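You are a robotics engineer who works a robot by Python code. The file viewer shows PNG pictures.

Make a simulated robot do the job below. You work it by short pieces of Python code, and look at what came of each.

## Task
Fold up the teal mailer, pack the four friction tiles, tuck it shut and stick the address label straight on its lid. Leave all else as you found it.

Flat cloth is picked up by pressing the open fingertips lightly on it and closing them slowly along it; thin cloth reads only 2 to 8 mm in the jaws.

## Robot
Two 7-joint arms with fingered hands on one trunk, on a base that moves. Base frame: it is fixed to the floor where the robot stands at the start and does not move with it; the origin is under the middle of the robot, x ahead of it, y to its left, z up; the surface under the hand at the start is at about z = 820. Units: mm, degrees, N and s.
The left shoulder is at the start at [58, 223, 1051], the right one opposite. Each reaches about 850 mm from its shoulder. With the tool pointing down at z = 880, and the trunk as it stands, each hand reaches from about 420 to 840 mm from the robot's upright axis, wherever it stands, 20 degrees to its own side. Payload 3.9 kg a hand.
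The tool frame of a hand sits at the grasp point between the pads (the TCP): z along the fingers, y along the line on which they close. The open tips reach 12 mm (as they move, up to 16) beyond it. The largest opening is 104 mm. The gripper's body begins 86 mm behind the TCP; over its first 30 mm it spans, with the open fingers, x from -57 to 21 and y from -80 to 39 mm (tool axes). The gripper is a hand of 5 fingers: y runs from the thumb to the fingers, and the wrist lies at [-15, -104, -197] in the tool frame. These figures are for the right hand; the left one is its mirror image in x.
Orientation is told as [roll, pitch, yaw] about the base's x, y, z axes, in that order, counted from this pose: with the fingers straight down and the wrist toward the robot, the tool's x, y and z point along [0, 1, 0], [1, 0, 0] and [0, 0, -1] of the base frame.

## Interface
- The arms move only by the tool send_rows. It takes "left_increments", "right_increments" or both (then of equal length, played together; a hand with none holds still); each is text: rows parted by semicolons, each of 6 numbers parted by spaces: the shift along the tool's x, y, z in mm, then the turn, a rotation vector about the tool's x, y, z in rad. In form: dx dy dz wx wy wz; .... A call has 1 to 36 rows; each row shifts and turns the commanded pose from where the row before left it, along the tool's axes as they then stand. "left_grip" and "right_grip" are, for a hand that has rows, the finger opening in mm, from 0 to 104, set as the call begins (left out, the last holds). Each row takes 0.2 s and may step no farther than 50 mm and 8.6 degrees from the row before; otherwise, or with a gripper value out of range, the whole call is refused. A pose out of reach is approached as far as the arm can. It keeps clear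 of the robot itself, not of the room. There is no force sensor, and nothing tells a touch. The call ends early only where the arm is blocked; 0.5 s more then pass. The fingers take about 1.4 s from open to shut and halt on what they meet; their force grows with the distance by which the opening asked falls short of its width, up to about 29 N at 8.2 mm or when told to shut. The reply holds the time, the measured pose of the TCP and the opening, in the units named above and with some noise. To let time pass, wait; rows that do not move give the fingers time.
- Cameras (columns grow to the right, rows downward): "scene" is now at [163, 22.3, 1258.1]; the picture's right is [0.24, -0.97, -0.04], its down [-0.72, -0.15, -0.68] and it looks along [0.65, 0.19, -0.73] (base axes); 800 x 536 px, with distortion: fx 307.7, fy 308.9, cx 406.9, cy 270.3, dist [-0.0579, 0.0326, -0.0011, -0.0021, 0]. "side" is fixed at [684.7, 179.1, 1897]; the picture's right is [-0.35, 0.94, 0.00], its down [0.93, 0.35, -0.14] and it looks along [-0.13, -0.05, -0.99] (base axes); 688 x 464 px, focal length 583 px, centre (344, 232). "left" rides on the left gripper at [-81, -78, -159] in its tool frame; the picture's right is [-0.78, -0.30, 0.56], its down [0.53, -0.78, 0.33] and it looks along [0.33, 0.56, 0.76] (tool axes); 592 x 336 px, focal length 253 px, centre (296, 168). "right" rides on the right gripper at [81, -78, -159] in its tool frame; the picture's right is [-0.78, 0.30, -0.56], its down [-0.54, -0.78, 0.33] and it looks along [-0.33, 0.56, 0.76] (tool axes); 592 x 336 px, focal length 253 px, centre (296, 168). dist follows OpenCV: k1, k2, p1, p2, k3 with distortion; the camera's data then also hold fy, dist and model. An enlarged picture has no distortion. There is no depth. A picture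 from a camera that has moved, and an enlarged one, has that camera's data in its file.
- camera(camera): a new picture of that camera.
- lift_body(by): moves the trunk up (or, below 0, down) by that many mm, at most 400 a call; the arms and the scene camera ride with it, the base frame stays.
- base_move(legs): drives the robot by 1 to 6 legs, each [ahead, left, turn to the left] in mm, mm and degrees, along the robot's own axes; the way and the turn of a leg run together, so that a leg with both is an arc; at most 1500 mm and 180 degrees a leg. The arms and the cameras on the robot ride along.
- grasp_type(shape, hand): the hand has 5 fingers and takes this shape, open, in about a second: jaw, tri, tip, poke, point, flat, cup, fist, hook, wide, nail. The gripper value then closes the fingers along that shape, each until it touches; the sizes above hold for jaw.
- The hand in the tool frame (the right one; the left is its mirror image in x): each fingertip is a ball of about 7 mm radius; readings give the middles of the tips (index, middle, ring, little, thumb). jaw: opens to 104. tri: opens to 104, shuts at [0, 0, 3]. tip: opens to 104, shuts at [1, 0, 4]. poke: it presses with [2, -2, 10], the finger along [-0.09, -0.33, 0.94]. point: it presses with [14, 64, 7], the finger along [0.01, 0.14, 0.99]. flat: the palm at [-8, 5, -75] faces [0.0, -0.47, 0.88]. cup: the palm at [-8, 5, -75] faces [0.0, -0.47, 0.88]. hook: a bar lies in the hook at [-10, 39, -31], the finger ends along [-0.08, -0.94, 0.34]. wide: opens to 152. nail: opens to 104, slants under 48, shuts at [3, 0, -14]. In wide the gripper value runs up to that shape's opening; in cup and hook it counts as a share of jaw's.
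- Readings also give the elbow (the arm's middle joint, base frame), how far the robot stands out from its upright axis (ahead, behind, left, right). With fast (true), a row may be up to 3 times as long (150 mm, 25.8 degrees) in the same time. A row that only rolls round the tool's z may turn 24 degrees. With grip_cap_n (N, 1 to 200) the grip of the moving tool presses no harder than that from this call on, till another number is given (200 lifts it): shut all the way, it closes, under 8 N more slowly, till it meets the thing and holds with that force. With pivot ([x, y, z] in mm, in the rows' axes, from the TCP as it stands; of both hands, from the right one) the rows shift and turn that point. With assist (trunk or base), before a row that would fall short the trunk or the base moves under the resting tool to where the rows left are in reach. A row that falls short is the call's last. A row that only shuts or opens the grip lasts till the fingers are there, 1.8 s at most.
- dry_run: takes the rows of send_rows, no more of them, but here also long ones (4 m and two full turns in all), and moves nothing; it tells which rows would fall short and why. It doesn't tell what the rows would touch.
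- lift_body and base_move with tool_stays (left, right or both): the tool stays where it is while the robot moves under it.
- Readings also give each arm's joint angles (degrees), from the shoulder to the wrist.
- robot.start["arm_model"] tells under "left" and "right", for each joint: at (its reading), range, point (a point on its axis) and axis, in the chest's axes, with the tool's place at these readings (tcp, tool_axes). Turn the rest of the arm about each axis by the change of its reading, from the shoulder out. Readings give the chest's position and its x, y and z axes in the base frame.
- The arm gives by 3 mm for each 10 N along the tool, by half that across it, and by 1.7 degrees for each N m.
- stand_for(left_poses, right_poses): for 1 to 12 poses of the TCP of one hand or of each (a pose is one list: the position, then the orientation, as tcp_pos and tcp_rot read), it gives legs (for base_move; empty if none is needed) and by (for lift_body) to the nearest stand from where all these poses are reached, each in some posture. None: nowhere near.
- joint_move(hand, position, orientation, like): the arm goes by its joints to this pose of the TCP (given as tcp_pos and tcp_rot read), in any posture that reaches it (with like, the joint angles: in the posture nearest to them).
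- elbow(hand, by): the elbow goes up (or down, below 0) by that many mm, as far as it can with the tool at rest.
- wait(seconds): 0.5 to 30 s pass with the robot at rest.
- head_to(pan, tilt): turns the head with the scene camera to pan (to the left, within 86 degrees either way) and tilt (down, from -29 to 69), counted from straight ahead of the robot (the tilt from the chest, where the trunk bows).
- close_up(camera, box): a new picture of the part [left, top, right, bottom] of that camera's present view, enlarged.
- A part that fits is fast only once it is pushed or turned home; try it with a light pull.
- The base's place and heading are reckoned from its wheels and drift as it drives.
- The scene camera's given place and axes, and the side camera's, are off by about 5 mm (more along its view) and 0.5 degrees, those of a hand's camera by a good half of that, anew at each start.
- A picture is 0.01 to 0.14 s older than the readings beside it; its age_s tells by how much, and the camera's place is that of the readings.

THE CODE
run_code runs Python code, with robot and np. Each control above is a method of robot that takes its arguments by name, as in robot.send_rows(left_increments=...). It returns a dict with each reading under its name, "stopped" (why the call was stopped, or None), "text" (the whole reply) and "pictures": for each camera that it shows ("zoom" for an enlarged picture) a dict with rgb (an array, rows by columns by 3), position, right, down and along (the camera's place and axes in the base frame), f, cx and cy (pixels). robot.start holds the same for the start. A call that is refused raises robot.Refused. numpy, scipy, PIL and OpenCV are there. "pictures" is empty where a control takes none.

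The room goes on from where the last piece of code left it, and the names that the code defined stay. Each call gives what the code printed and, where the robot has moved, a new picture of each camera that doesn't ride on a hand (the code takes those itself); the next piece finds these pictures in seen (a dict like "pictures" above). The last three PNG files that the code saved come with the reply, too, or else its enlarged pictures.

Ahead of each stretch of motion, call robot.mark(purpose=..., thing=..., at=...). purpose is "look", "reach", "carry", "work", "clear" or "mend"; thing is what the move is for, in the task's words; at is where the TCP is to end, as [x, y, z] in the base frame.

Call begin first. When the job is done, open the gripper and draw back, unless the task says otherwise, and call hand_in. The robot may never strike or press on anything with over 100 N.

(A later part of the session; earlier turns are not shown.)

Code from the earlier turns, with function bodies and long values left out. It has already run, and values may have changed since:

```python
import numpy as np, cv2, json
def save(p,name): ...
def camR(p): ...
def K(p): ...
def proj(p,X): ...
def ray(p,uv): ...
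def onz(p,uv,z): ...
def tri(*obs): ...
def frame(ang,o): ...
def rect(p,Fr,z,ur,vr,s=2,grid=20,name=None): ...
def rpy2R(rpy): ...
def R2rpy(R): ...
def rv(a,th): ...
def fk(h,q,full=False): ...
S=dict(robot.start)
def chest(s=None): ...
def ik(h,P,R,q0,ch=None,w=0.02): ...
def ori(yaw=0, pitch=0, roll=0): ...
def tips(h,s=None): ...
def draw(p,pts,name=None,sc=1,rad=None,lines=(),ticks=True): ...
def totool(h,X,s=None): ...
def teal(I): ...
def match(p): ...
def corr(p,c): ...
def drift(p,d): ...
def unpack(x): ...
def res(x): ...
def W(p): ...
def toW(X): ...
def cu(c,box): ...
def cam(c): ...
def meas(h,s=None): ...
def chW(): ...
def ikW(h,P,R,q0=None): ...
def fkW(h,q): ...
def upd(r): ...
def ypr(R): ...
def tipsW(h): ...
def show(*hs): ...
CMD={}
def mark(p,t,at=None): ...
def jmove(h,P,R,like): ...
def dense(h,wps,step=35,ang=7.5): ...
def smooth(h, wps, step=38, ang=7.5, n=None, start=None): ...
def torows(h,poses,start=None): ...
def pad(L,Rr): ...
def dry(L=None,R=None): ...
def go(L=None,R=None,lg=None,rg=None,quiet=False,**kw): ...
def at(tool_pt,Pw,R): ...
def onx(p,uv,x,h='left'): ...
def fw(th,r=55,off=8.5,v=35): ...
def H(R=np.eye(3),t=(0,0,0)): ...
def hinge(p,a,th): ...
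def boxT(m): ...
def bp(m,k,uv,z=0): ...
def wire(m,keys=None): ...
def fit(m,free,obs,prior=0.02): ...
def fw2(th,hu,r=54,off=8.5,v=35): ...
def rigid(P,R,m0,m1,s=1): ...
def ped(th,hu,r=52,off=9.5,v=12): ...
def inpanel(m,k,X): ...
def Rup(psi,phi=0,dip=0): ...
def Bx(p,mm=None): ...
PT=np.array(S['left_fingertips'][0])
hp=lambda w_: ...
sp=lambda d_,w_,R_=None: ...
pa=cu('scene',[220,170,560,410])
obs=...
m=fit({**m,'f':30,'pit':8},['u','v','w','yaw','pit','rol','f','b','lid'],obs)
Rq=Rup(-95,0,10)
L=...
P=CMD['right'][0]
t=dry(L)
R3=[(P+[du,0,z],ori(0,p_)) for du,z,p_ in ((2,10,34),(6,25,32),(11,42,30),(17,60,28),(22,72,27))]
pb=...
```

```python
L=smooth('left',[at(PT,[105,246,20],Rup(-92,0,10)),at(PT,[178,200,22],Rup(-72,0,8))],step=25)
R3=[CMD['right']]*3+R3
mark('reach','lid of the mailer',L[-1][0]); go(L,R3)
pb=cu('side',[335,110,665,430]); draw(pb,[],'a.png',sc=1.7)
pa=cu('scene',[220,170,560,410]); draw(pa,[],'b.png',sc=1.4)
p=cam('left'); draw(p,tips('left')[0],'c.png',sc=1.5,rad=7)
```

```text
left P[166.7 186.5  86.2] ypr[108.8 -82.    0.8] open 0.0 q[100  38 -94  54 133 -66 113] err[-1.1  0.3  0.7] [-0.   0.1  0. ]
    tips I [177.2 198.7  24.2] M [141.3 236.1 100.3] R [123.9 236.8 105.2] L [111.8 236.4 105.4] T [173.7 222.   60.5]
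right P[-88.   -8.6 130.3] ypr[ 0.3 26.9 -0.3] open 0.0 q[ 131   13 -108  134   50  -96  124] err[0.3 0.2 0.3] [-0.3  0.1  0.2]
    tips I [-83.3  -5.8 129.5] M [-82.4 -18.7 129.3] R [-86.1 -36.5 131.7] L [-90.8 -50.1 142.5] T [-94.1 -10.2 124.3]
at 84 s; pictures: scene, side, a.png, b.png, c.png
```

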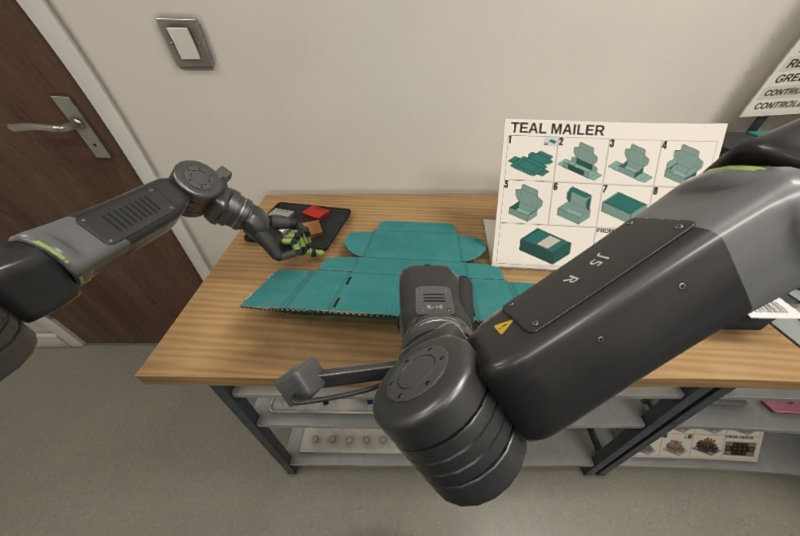

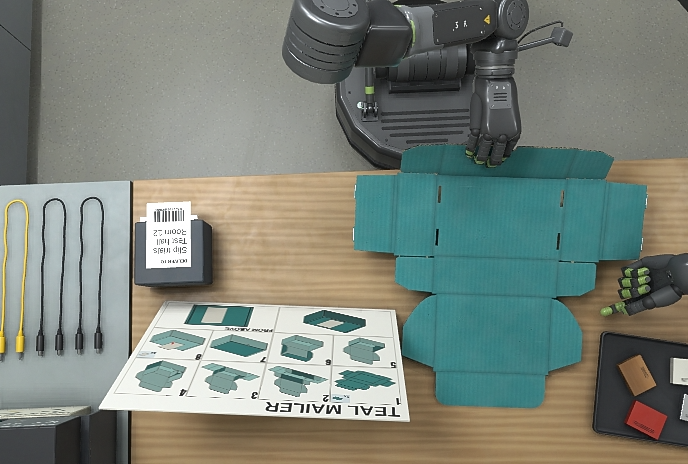

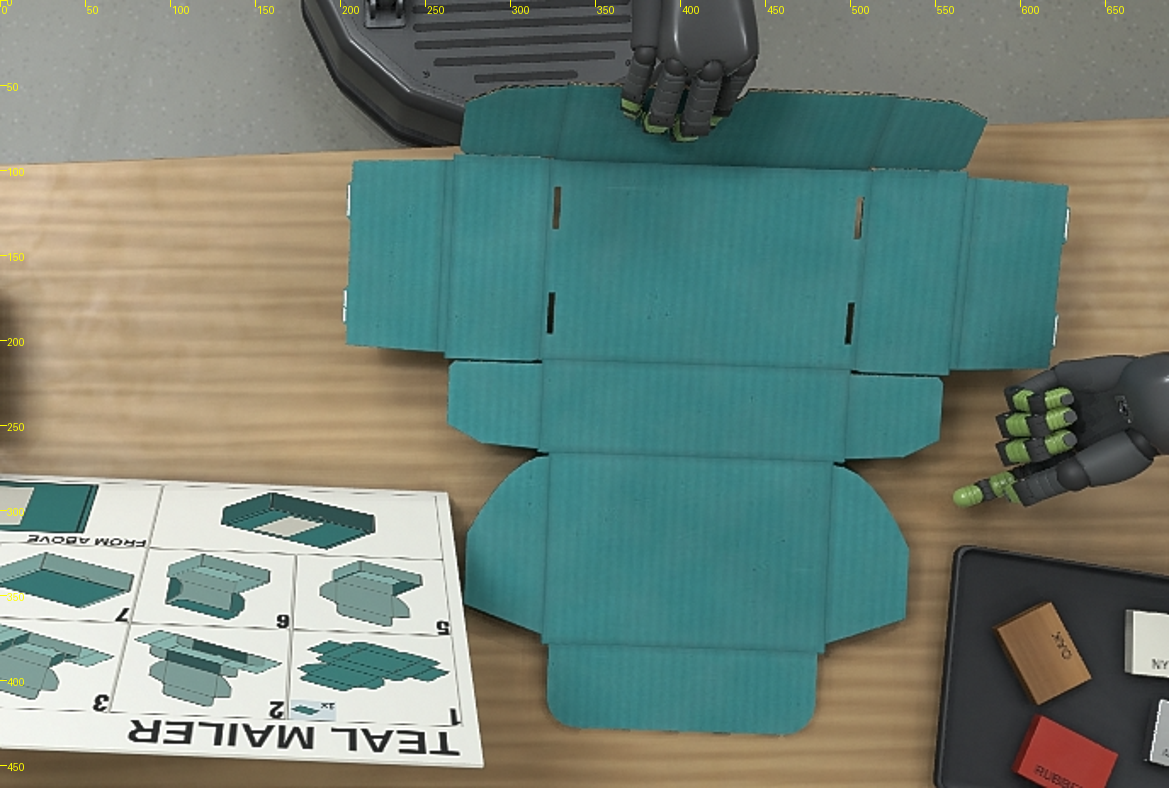

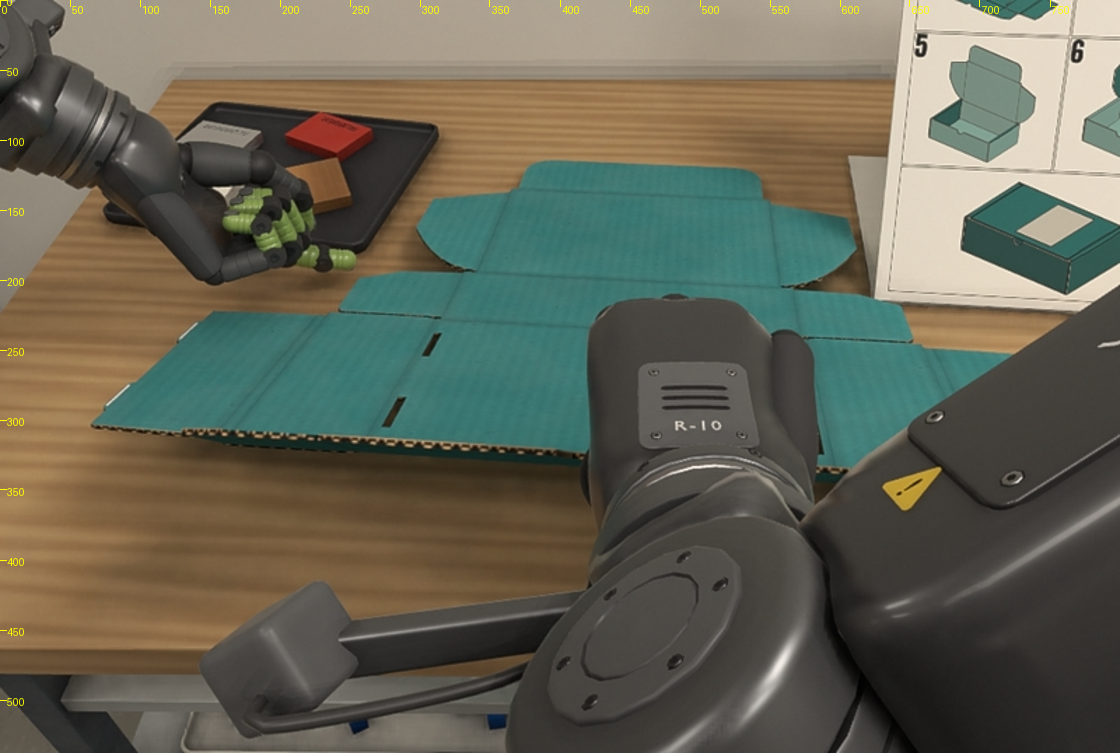

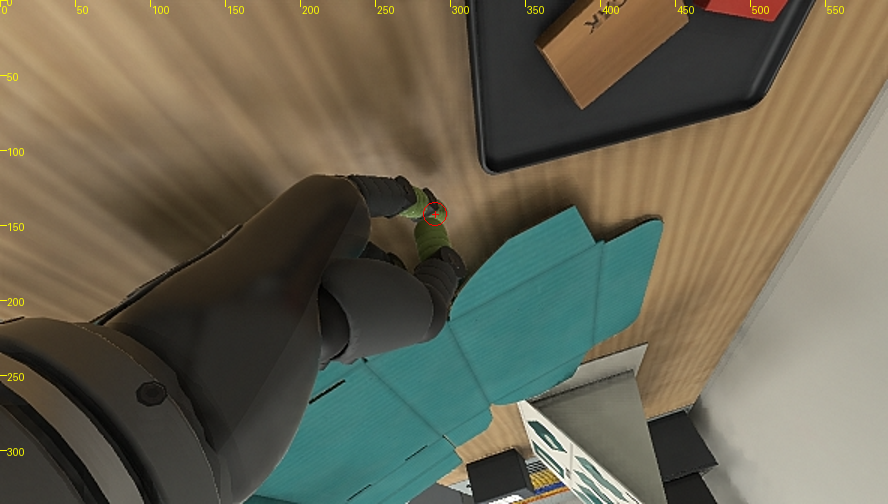

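```python
pc=p
obs=[(pb,'efl',(-121,178,1),(581,69)),(pb,'base',(72,112,1),(501,218)),(pb,'base',(72,-112,1),(319,211)),(pb,'l3',(66.5,251.5,1),(617,216)),(pb,'l3',(-66.5,251.5,1),(628,109)),(pb,'r3',(66.5,-251.5,1),(204,202)),(pb,'r3',(-66.5,-251.5,1),(208,95)),(pb,'lid',(279,102,1),(485,384)),(pb,'lid',(279,-102,1),(319,378)),(pb,'wl',(252,160,1),(532,364)),(pb,'wl',(200,160,1),(535,323)),
(pa,'l3',(-66.5,251.5,1),(66,304)),(pa,'l3',(66.5,251.5,1),(153,222)),(pa,'base',(72,112,1),(314,227)),(pa,'wl',(252,160,1),(310,142)),(pa,'wl',(200,160,1),(298,163)),(pa,'lid',(279,-102,1),(551,144)),(pc,'wl',(252,160,1),(383,138)),(pc,'wl',(200,160,1),(340,160)),(pc,'lid',(279,102,1),(397,162))]
m=fit({**m,'f':35,'pit':18,'w':60,'b':0,'lid':5},['u','v','w','yaw','pit','rol','f','b','lid'],obs)
for k,uv in [('base',(-72,0)),('base',(72,0)),('lid',(140,0)),('wl',(173,146)),('wl',(200,160)),('wl',(252,160)),('wr',(252,-160)),('t',(340,0)),('ebl',(121,178)),('ebl',(134,152))]: print(k,uv,bp(m,k,uv))
```

```text
{'u': 5.7, 'v': 7.9, 'w': 71.9, 'yaw': -4.3, 'pit': 15.8, 'rol': 0.1, 'f': 36.7, 'b': 3.6, 'lid': 1.0} res [0.3 0.9 1.4 1.7 1.2 1.  1.9 1.4 0.6 0.6 0.6 0.9 0.5 1.1 0.7 0.4 1.4 0.2 2.2 6. ]
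base (-72, 0) [-63.4  13.1  91.5]
base (72, 0) [74.8  2.7 52.3]
lid (140, 0) [141.1  -2.3  37.9]
wl (173, 146) [184.4 140.9  31.8]
wl (200, 160) [211.8 152.8  26.5]
wl (252, 160) [262.7 149.   16.4]
wr (252, -160) [ 238.5 -170.1   15.9]
t (340, 0) [336.7 -17.   -0.9]
ebl (121, 178) [136.  176.6  42.2]
ebl (134, 152) [146.7 149.7  39.4]
at 84 s; pictures: none, as the robot has not moved
```

```python
Rq=Rup(-73,0,3)
L=smooth('left',[at(PT,[200,182,14],Rq),at(PT,[216,131,13],Rq)],step=15)
mark('reach','lid of the mailer',L[-1][0]); go(L)
p=cam('left'); draw(p,tips('left')[0],'c.png',sc=1.5,rad=7)
pa=cu('scene',[290,205,400,285]); draw(pa,tips('left')[0],'a.png',sc=1.2,rad=7)
```

```text
left P[202.4 121.8  77.2] ypr[109.9 -86.7   3. ] open 0.0 q[ 96  26 -89  40 135 -66 108] err[-1.5 -1.   0. ] [ 0.2  0.3 -0.1]
    tips I [214.6 128.9  14.7] M [177.7 172.9  86.8] R [160.2 174.2  91.2] L [148.1 174.1  91.1] T [210.7 155.   49. ]
at 86 s; pictures: scene, side, c.png, a.png
```

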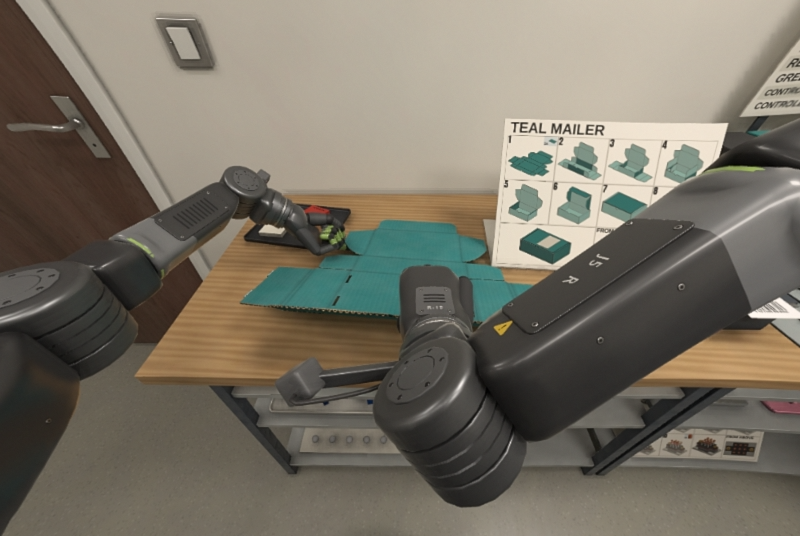

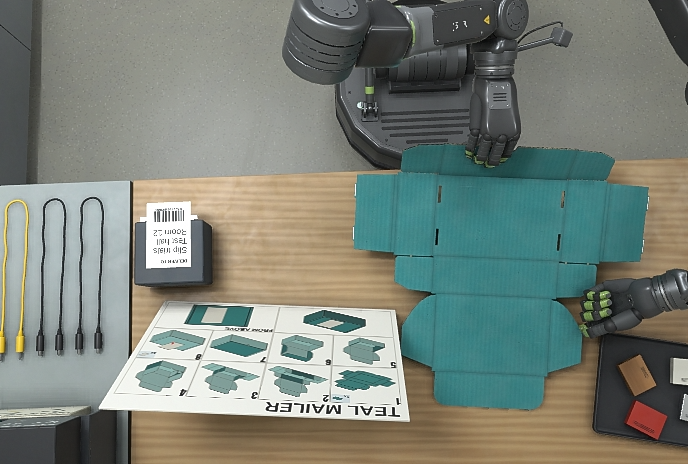

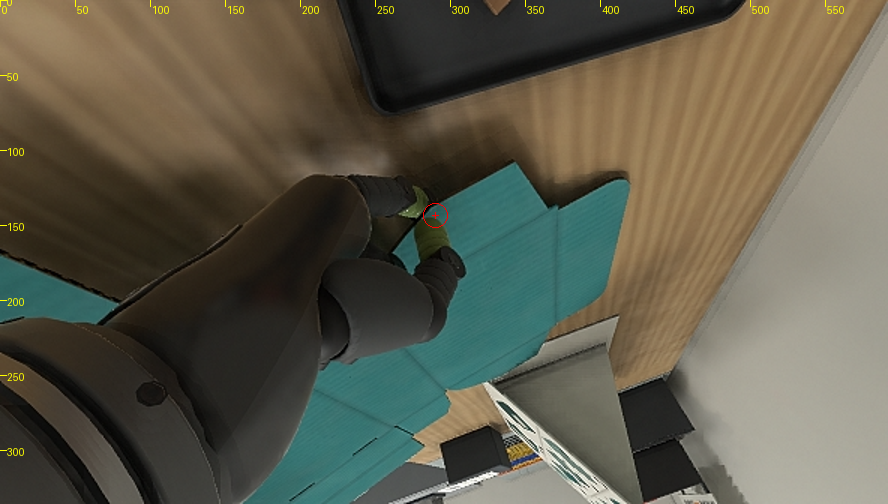

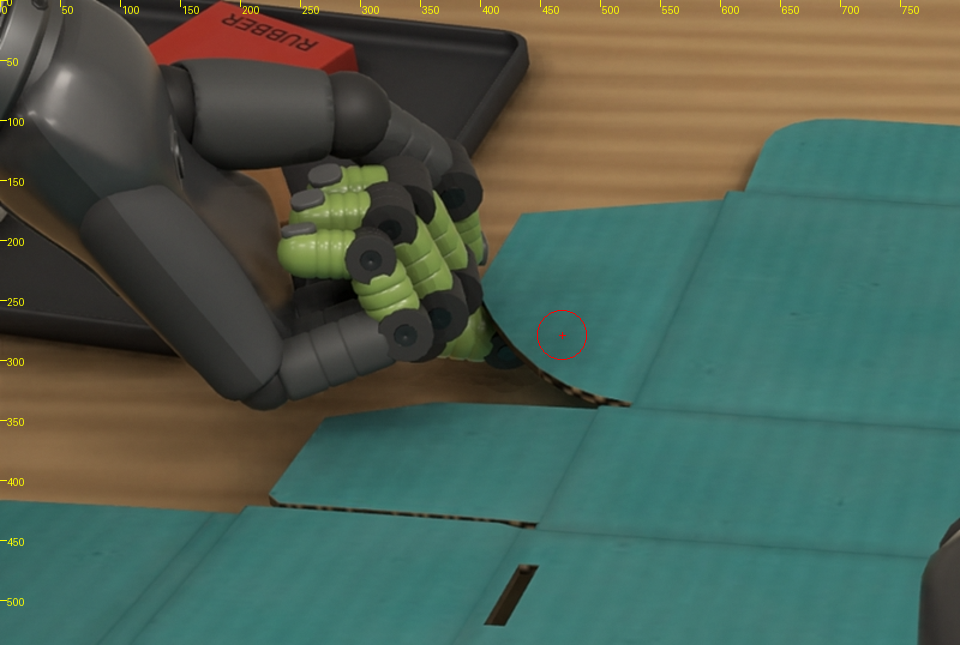

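```python
Rr=smooth('right',[([-97,-8,80],ori(3,31)),([-108,-6,38],ori(4,35))],step=20)
L=smooth('left',[at(PT,[207,141,19],Rup(-76,0,0))],n=len(Rr))
t=dry(L,Rr); print(t.split('\n')[0])
if t.startswith('every'):
    mark('work','fold the back wall up',Rr[-1][0]); go(L,Rr,quiet=True)
    P,R=CMD['right']
    mark('clear','front wall of the mailer',P+[-15,0,45])
    go(R=[(P,R)]*2+[(P+R@[0,0,-z],R) for z in (6,18,35)],rg=70); show('left')
    pb=cu('side',[335,110,665,430]); draw(pb,[],'a.png',sc=1.7)
    pa=cu('scene',[220,170,560,410]); draw(pa,[],'b.png',sc=1.4)
```

```text
every row is in reach
right P[-127.9   -8.    67.1] ypr[ 4.2 35.2  0.1] open 68.6 q[ 121    2 -119  142   33 -112  139] err[ 0.1 -0.6  0.4] [ 0.1 -0.2  0.3]
    tips I [-91.    0.9  87.6] M [-90.8 -15.8  87.3] R [-90.8 -32.1  91.1] L [-97.2 -48.3 102.3] T [-160.8  -10.2   39.1]
left P[191.9 137.5  83.7] ypr[148.3 -89.7  44.1] open 96.0 q[ 95  28 -86  38 137 -70 103] err[-1.8  0.8  0.4] [0.2 0.3 0.2]
    tips I [204.5 140.7  20.6] M [169.5 190.1  90.2] R [152.  192.5  94.3] L [139.9 192.9  94.1] T [202.1 168.8  53.9]
at 90 s; pictures: scene, side, a.png, b.png
```

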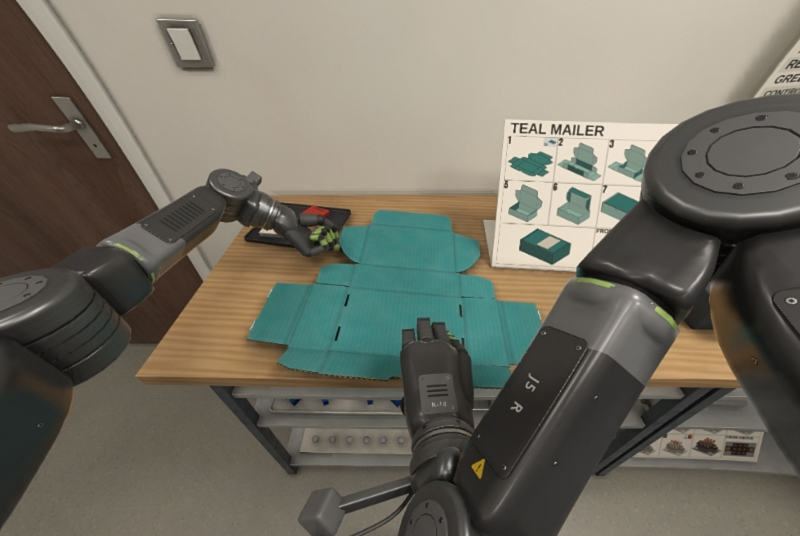

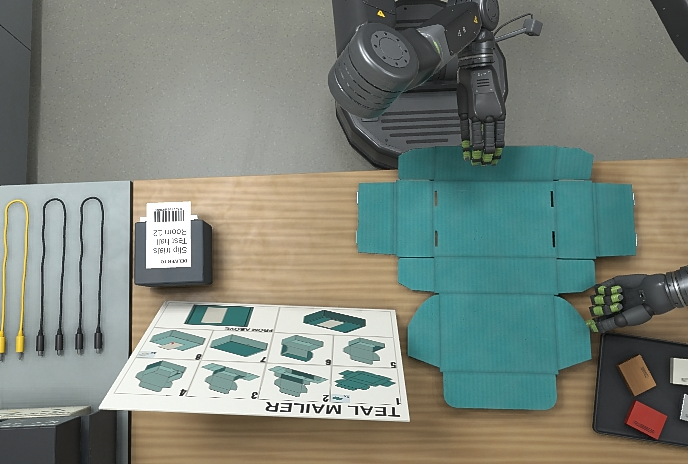

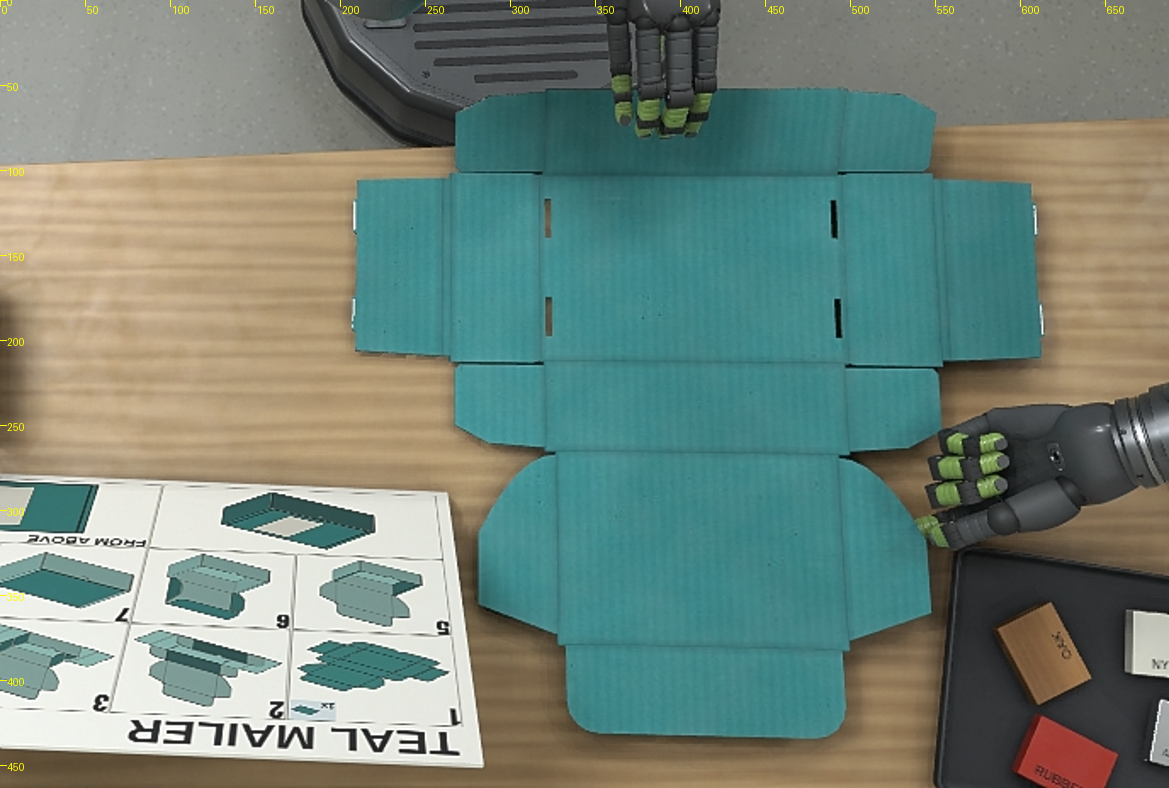

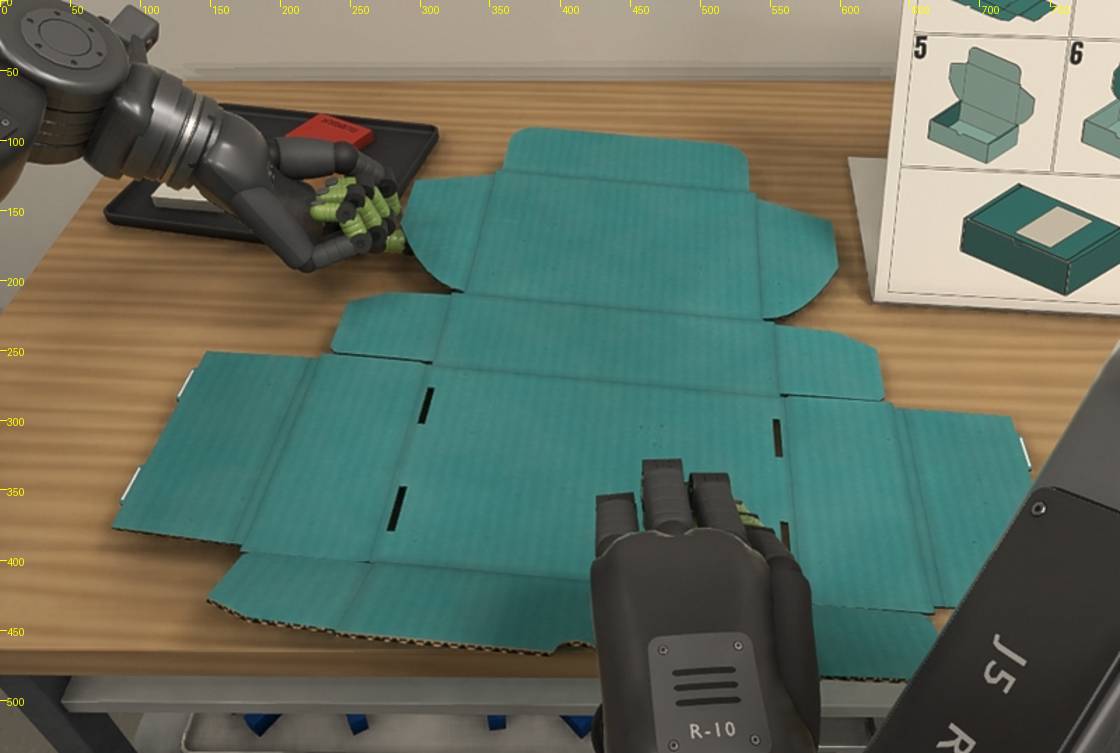

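```python
m.update(u=-3,v=13,w=1,yaw=-1.5,pit=0,rol=0,b=0,lid=0,f=22)
upd(robot.grasp_type(shape='tip',hand='right'))
Rh=ori(90+m['yaw'],0,-22); hp=lambda w_: at([0,0,2],Bx([-14,-36,w_]),Rh)
Rr=smooth('right',[([-105,-12,105],ori(25,22,-4)),([-55,-22,70],ori(70,3,-18)),hp(32)])+[hp(21),hp(13),hp(7),hp(2)]
t=dry(R=Rr); print(len(Rr),t.split('\n')[0])
if t.startswith('every'):
    mark('reach','hold the mailer down',Rr[-1][0]); go(R=Rr,rg=104,grip_cap_n=200); show('left'); print(S['right_fingertips'])
    pb=cu('side',[335,110,665,430]); draw(pb,[],'a.png',sc=1.7,lines=wire({**m,'b':11}))
    pa=cu('scene',[220,170,560,410]); draw(pa,tips('left')[0],'b.png',sc=1.4,lines=wire({**m,'b':11}),rad=7)
```

```text
18 every row is in reach
right P[-19.6 -22.4   9.6] ypr[ 88.9   0.2 -22.4] open 92.0 q[ 124   29 -127  109   88  -19  -13] err[-0.9  0.2  5.7] [ 0.2 -0.4  0.4]
    tips I [-16.6  36.7   7.8] M [-29.6 -25.3  57.3] R [-16.5 -30.9  70. ] L [ -8.6 -32.4  80.5] T [-18.5 -81.7   9.7]
left P[191.3 136.4  84.3] ypr[145.9 -89.7  41.8] open 0.0 q[ 95  27 -88  37 138 -70 102] err[-2.3 -0.2  1. ] [0.2 0.2 0.1]
    tips I [204.4 139.9  18.6] M [169.  189.1  90.9] R [151.5 191.5  94.9] L [139.5 191.9  94.7] T [201.6 167.7  54.5]
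[[-1.0, 59.2, 2.6], [-9.0, -2.9, -47.9], [-26.1, -8.2, -54.6], [-37.4, -9.5, -61.3], [-2.2, -59.2, 0.6]]
at 96 s; pictures: scene, side, a.png, b.png
```

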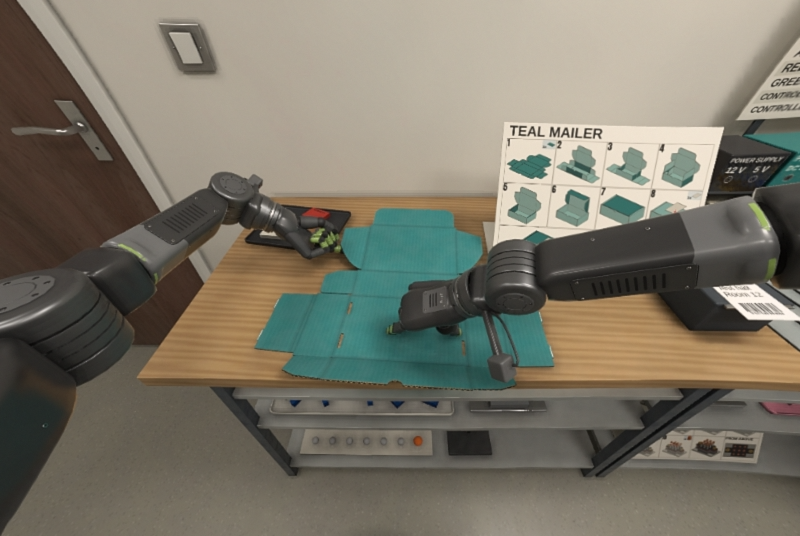

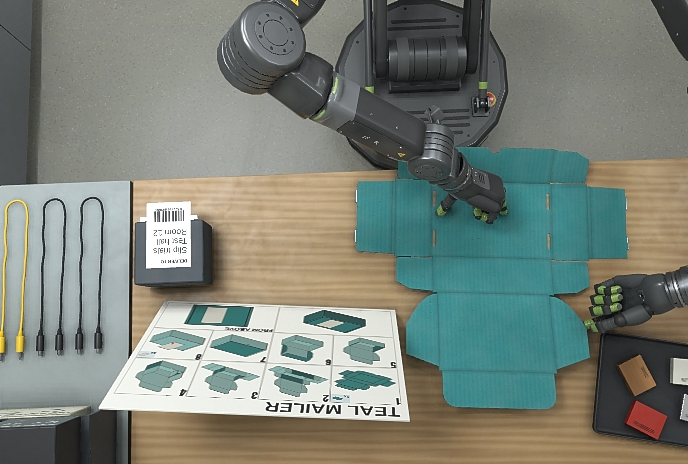

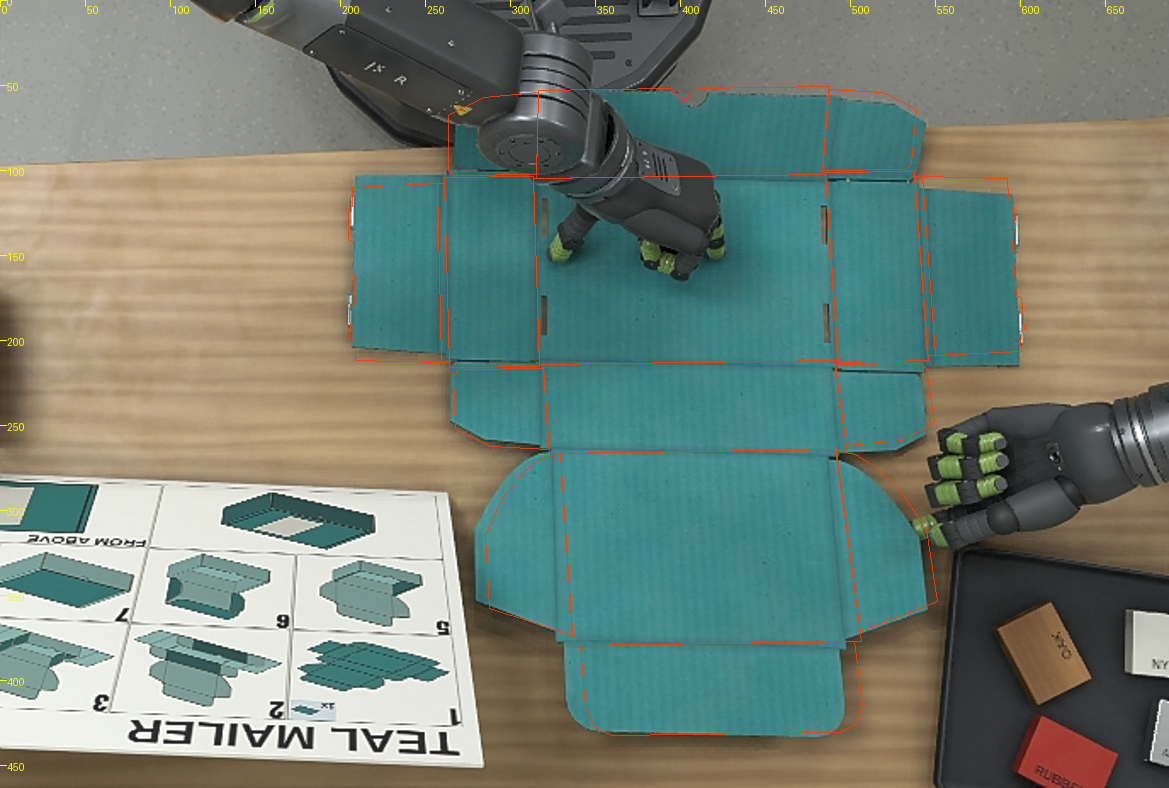

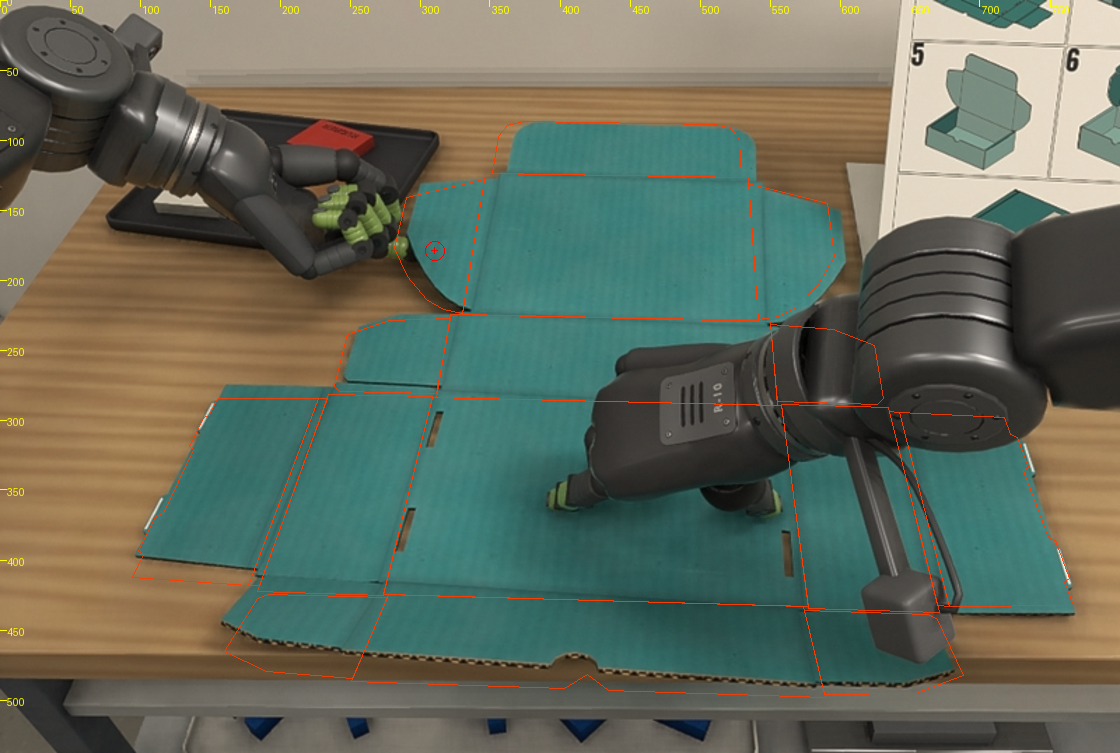

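```python
obs=[(pb,'efl',(-121,178,1),(545,72)),(pb,'base',(72,112,1),(491,217)),(pb,'base',(72,-112,1),(317,213)),(pb,'l3',(66.5,251.5,1),(599,215)),(pb,'l3',(-66.5,251.5,1),(596,113)),(pb,'r3',(66.5,-251.5,1),(207,204)),(pb,'r3',(-66.5,-251.5,1),(209,104)),(pb,'lid',(279,102,1),(497,381)),(pb,'lid',(279,-102,1),(327,377)),(pb,'wl',(252,160,1),(545,358)),
(pa,'l3',(-66.5,251.5,1),(98,397)),(pa,'l3',(66.5,251.5,1),(161,276)),(pa,'wl',(252,160,1),(300,131)),(pa,'lid',(279,-102,1),(544,131)),(pa,'r3',(-66.5,-251.5,1),(767,438))]
m=fit({**m,'b':11},['u','v','yaw','f','b'],obs)
def inbox(X,mm=None):
    mm=mm or m; return rv([0,0,1],-mm['yaw'])@(np.array(X)-[mm['u'],mm['v'],0])
print(inbox(tipsW('left')[0]))
def bk(a,r=137,v=138):
    t=np.radians(a); return Bx([72+r*np.cos(t),v,1+r*np.sin(t)])
def lidpose(a,r=137,v=138):
    return at(PT,bk(a,r,v),Rup(m['yaw']+np.interp(a,[7,50],[-73,-88]),np.interp(a,[7,25,90],[0,12,72]),0))
L=[lidpose(a) for a in (9,12,17,23,30,37,44,50,55)]
t=dry(L+[lidpose(a) for a in (62,69,76,83,90,97,104)]); print(t.split('\n')[0])
if t.startswith('every'):
    mark('work','fold the back wall up',L[-1][0]); go(L); show('right'); print(S['left_fingertips'][0])
    pb=cu('side',[335,110,665,430]); draw(pb,[],'a.png',sc=1.7,lines=wire({**m,'b':58}))
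    pa=cu('scene',[200,100,580,410]); draw(pa,tips('left')[0],'b.png',sc=1.4,lines=wire({**m,'b':58}),rad=7)
```

```text
{'u': -1.8, 'v': 13.0, 'yaw': -3.7, 'f': 29.5, 'b': 10.8} res [0.9 0.6 1.7 0.9 1.  1.6 0.6 1.9 2.  2.9 1.9 1.4 6.4 3.  3. ]
[197.6 139.9  18.6]
every row is in reach
left P[102.7 141.6 155.4] ypr[ -1.3 -50.5 -89.6] open 0.0 q[ 93  50 -80  78 132 -49  78] err[-2.8  0.   1.6] [0.3 0.2 0.1]
    tips I [153.5 140.4 115.7] M [ 93.5 198.4 154.9] R [ 78.5 205.4 147.6] L [ 69.8 209.1 140. ] T [136.1 168.4 143.8]
right P[-17.1 -21.5   9.5] ypr[ 88.9   0.1 -22.5] open 103.0 q[ 124   29 -127  109   88  -19  -13] err[1.6 1.1 5.6] [ 0.1 -0.5  0.4]
    tips I [-16.5  37.8   7.6] M [-27.1 -24.3  57.2] R [-14.  -29.8  69.9] L [ -6.1 -31.3  80.4] T [-17.8 -80.1   8.5]
[-14.0, 63.0, -0.1]
at 99 s; pictures: scene, side, a.png, b.png
```

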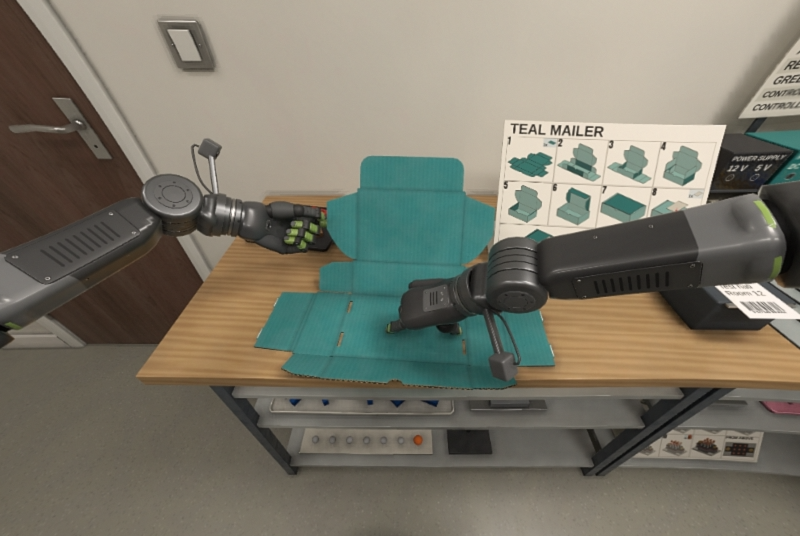

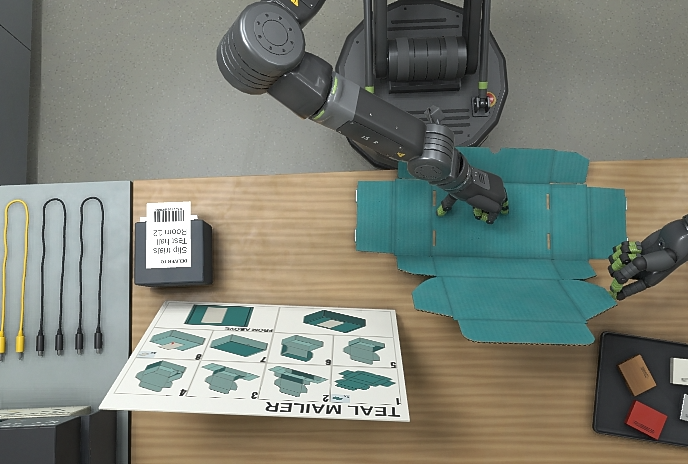

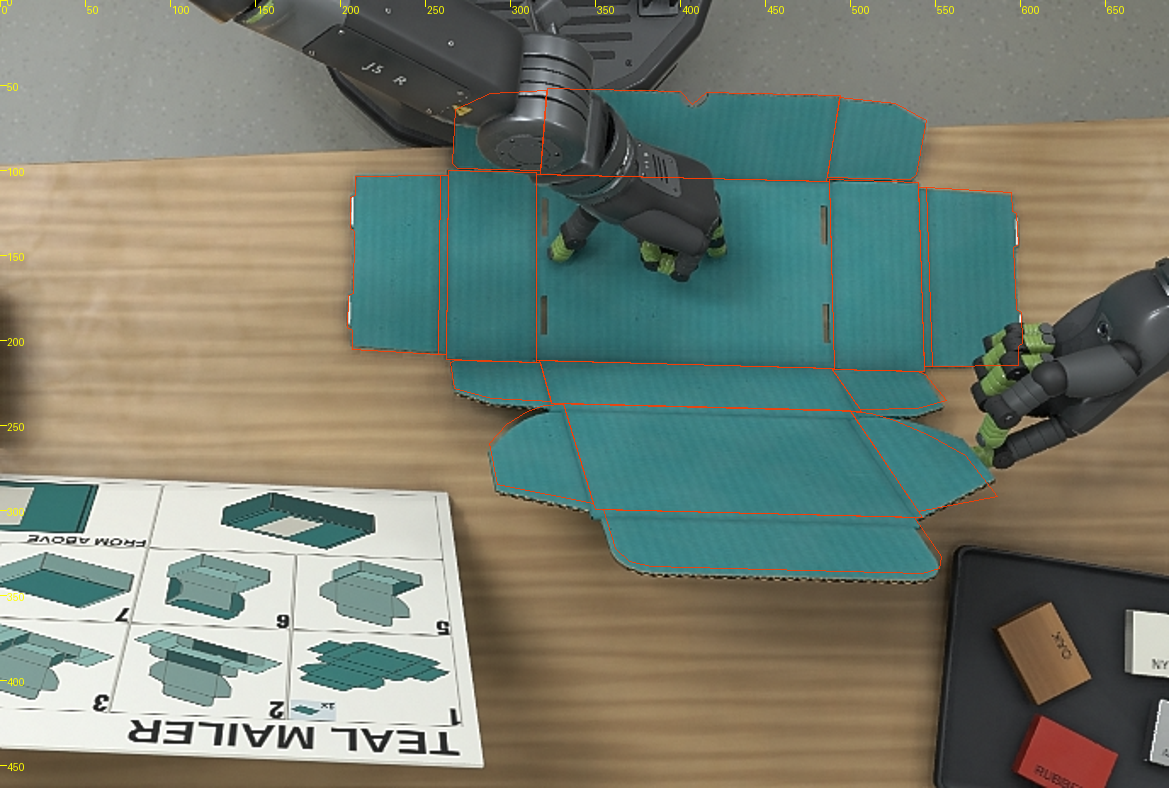

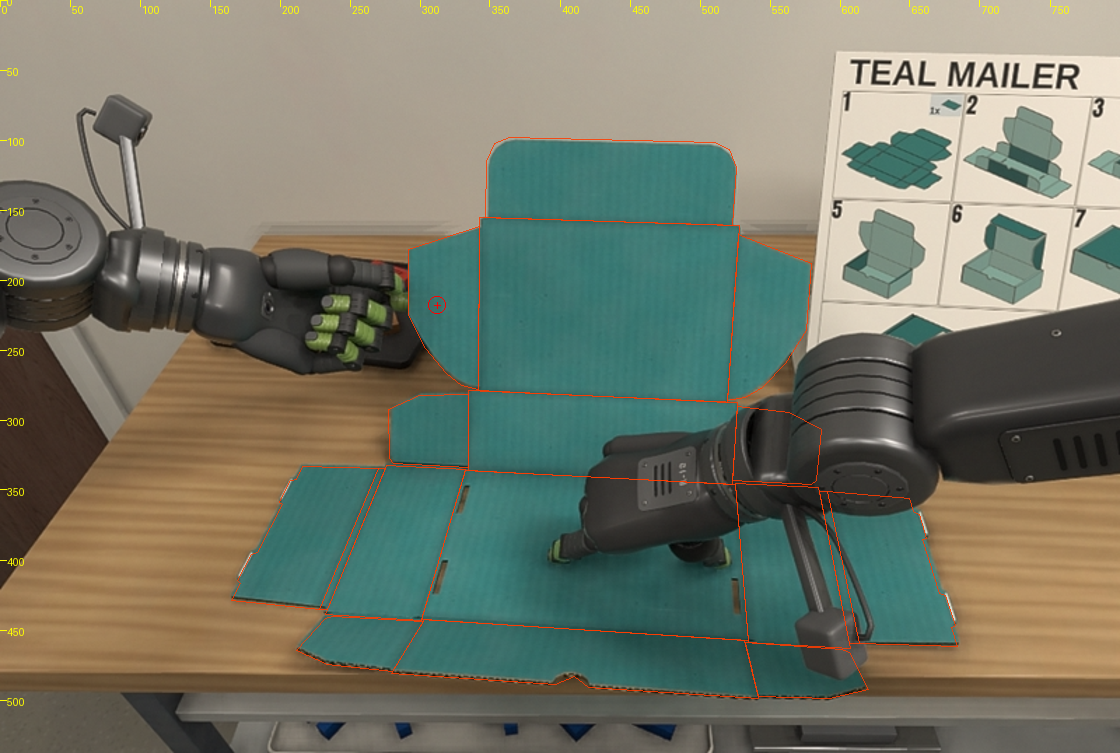

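```python
def lidpose(a,r=137,v=138):
    return at(PT,bk(a,r,v),Rup(m['yaw']-88,np.interp(a,[7,25,90,112,135],[0,12,72,78,68]),0))
def hpr(ro,w_=2): return at([0,0,2],Bx([-14,-36,w_]),ori(88.5,0,ro))
an=(60,67,74,81,88,95,102,108,113,116)
L=[lidpose(a) for a in an]; Rr=[hpr(ro) for ro in np.interp(an,[60,80,116],[-22,-22,-36])]
L2=[lidpose(a) for a in (120,125,129,132)]; R2=[hpr(ro) for ro in (-41,-46,-49,-50)]
t=dry(L+L2,Rr+R2); print(t.split('\n')[0])
if t.startswith('every'):
    mark('work','fold the back wall up',L[-1][0]); go(L,Rr); print(S['left_fingertips'][0],S['right_fingertips'])
    pb=cu('side',[335,70,665,390]); draw(pb,[],'a.png',sc=1.7,lines=wire({**m,'b':116,'lid':5}))
    p=cam('left'); draw(p,tips('left')[0],'b.png',sc=1.5,rad=7)
```

```text
every row is in reach
left P[-48.3 151.8 127.8] ypr[ -1.5 -13.8 -89.9] open 0.0 q[ 52  74 -53 118 144 -16  30] err[-1.5  0.9  2. ] [0.1 0.1 0.2]
    tips I [ 16.2 150.1 126.4] M [-55.  208.5 120.9] R [-62.6 215.3 105.9] L [-65.  218.8  94.6] T [-14.4 178.6 137.9]
right P[-21.5 -18.7  10.3] ypr[ 88.7   0.5 -36.2] open 91.6 q[ 113   35 -116  118   44  -31   13] err[-2.3  3.3  6.7] [ 0.5 -0.2  0.2]
    tips I [-17.5  35.6   7.1] M [-42.6 -21.5  54.2] R [-32.9 -27.2  69.7] L [-27.8 -28.7  81.8] T [-22.3 -77.3   9. ]
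[-14.0, 63.0, -0.1] [[-0.1, 54.4, 4.6], [-9.0, -2.9, -47.9], [-26.1, -8.2, -54.6], [-37.4, -9.5, -61.3], [0.0, -58.6, 1.0]]
at 104 s; pictures: scene, side, a.png, b.png
```

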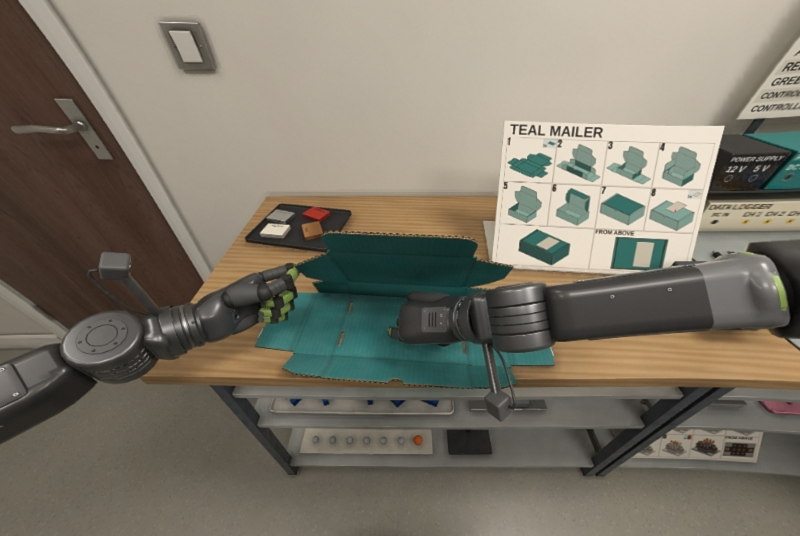

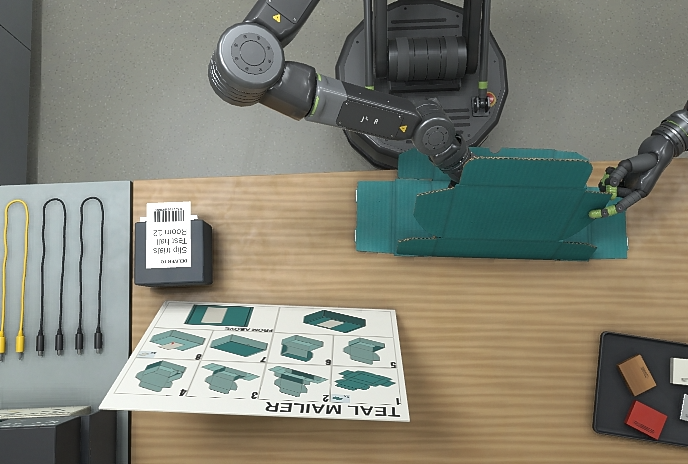

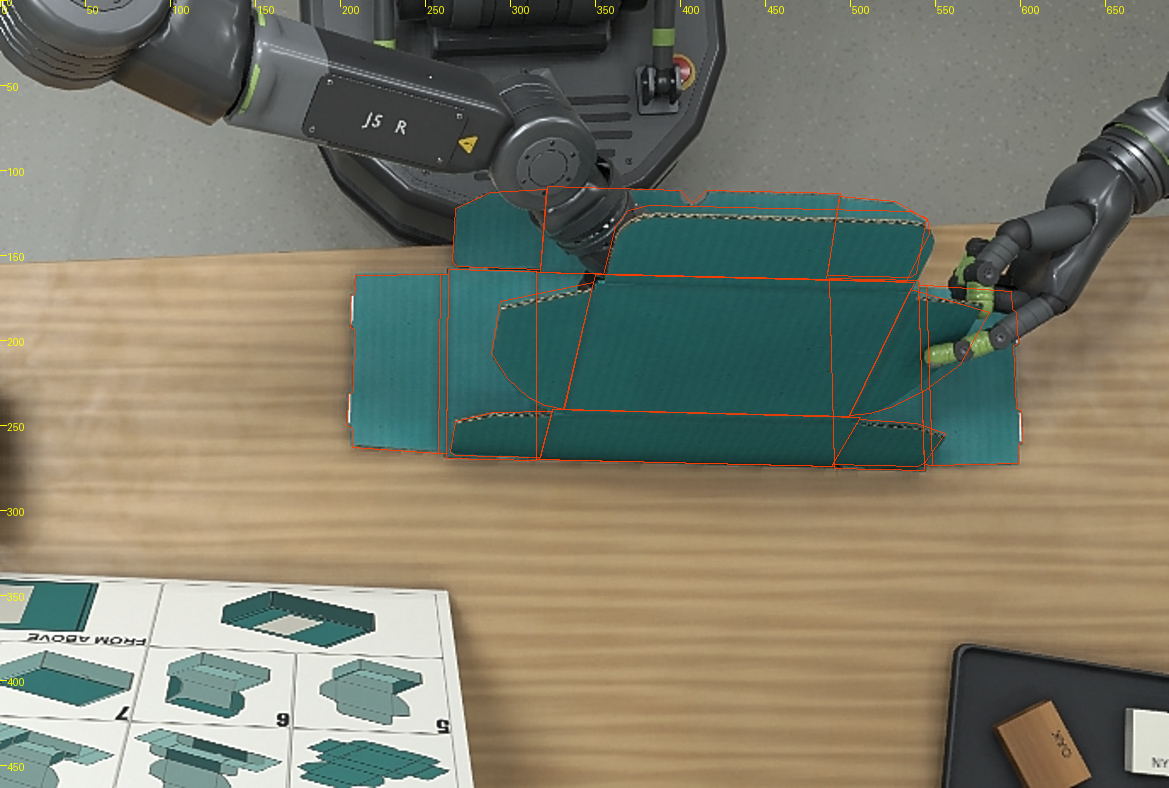

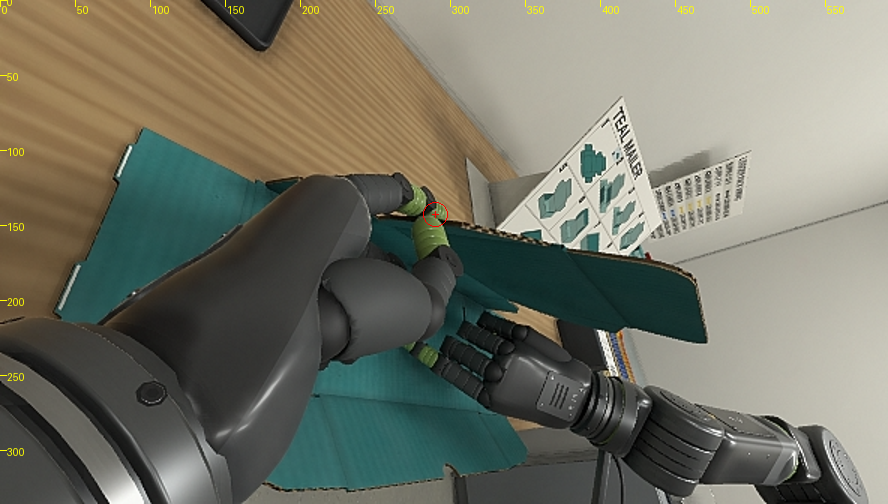

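```python
L2=[lidpose(a) for a in (120,125,129,133,136)]; R2=[hpr(ro) for ro in (-41,-46,-49,-51,-51)]
t=dry(L2,R2); print(t.split('\n')[0])
if t.startswith('every'):
    mark('work','fold the back wall up',L2[-1][0]); go(L2,R2); print(S['left_fingertips'][0],S['right_fingertips'])
    pb=cu('side',[335,70,665,390]); draw(pb,[],'a.png',sc=1.7,lines=wire({**m,'b':136,'lid':4}))
    p=cam('left'); draw(p,tips('left')[0],'b.png',sc=1.5,rad=7)
```

```text
every row is in reach
left P[-86.  155.4 108.9] ypr[ -1.3 -21.7 -90. ] open 0.0 q[ 50  80 -56 124 145 -15  35] err[-1.8  2.   1.6] [-0.  -0.3  0.4]
    tips I [-23.  153.2  97.9] M [-93.8 212.1 103.1] R [-103.5  218.9   89.3] L [-107.4  222.4   78.4] T [-50.4 181.1 112.8]
right P[-21.2 -21.3  11. ] ypr[ 88.8   0.3 -51.2] open 86.5 q[ 101   38 -110  125   17  -44   18] err[-1.6  0.6  7.7] [ 0.3 -0.2  0.3]
    tips I [-16.8  30.8   8.9] M [-53.  -23.8  48. ] R [-47.6 -29.3  65.5] L [-45.8 -30.7  78.5] T [-21.4 -78.3  10.2]
[-13.1, 62.6, 0.7] [[-0.3, 52.2, 4.1], [-9.0, -2.9, -47.9], [-26.1, -8.2, -54.6], [-37.4, -9.5, -61.3], [-0.3, -57.0, 1.1]]
at 108 s; pictures: scene, side, a.png, b.png
```

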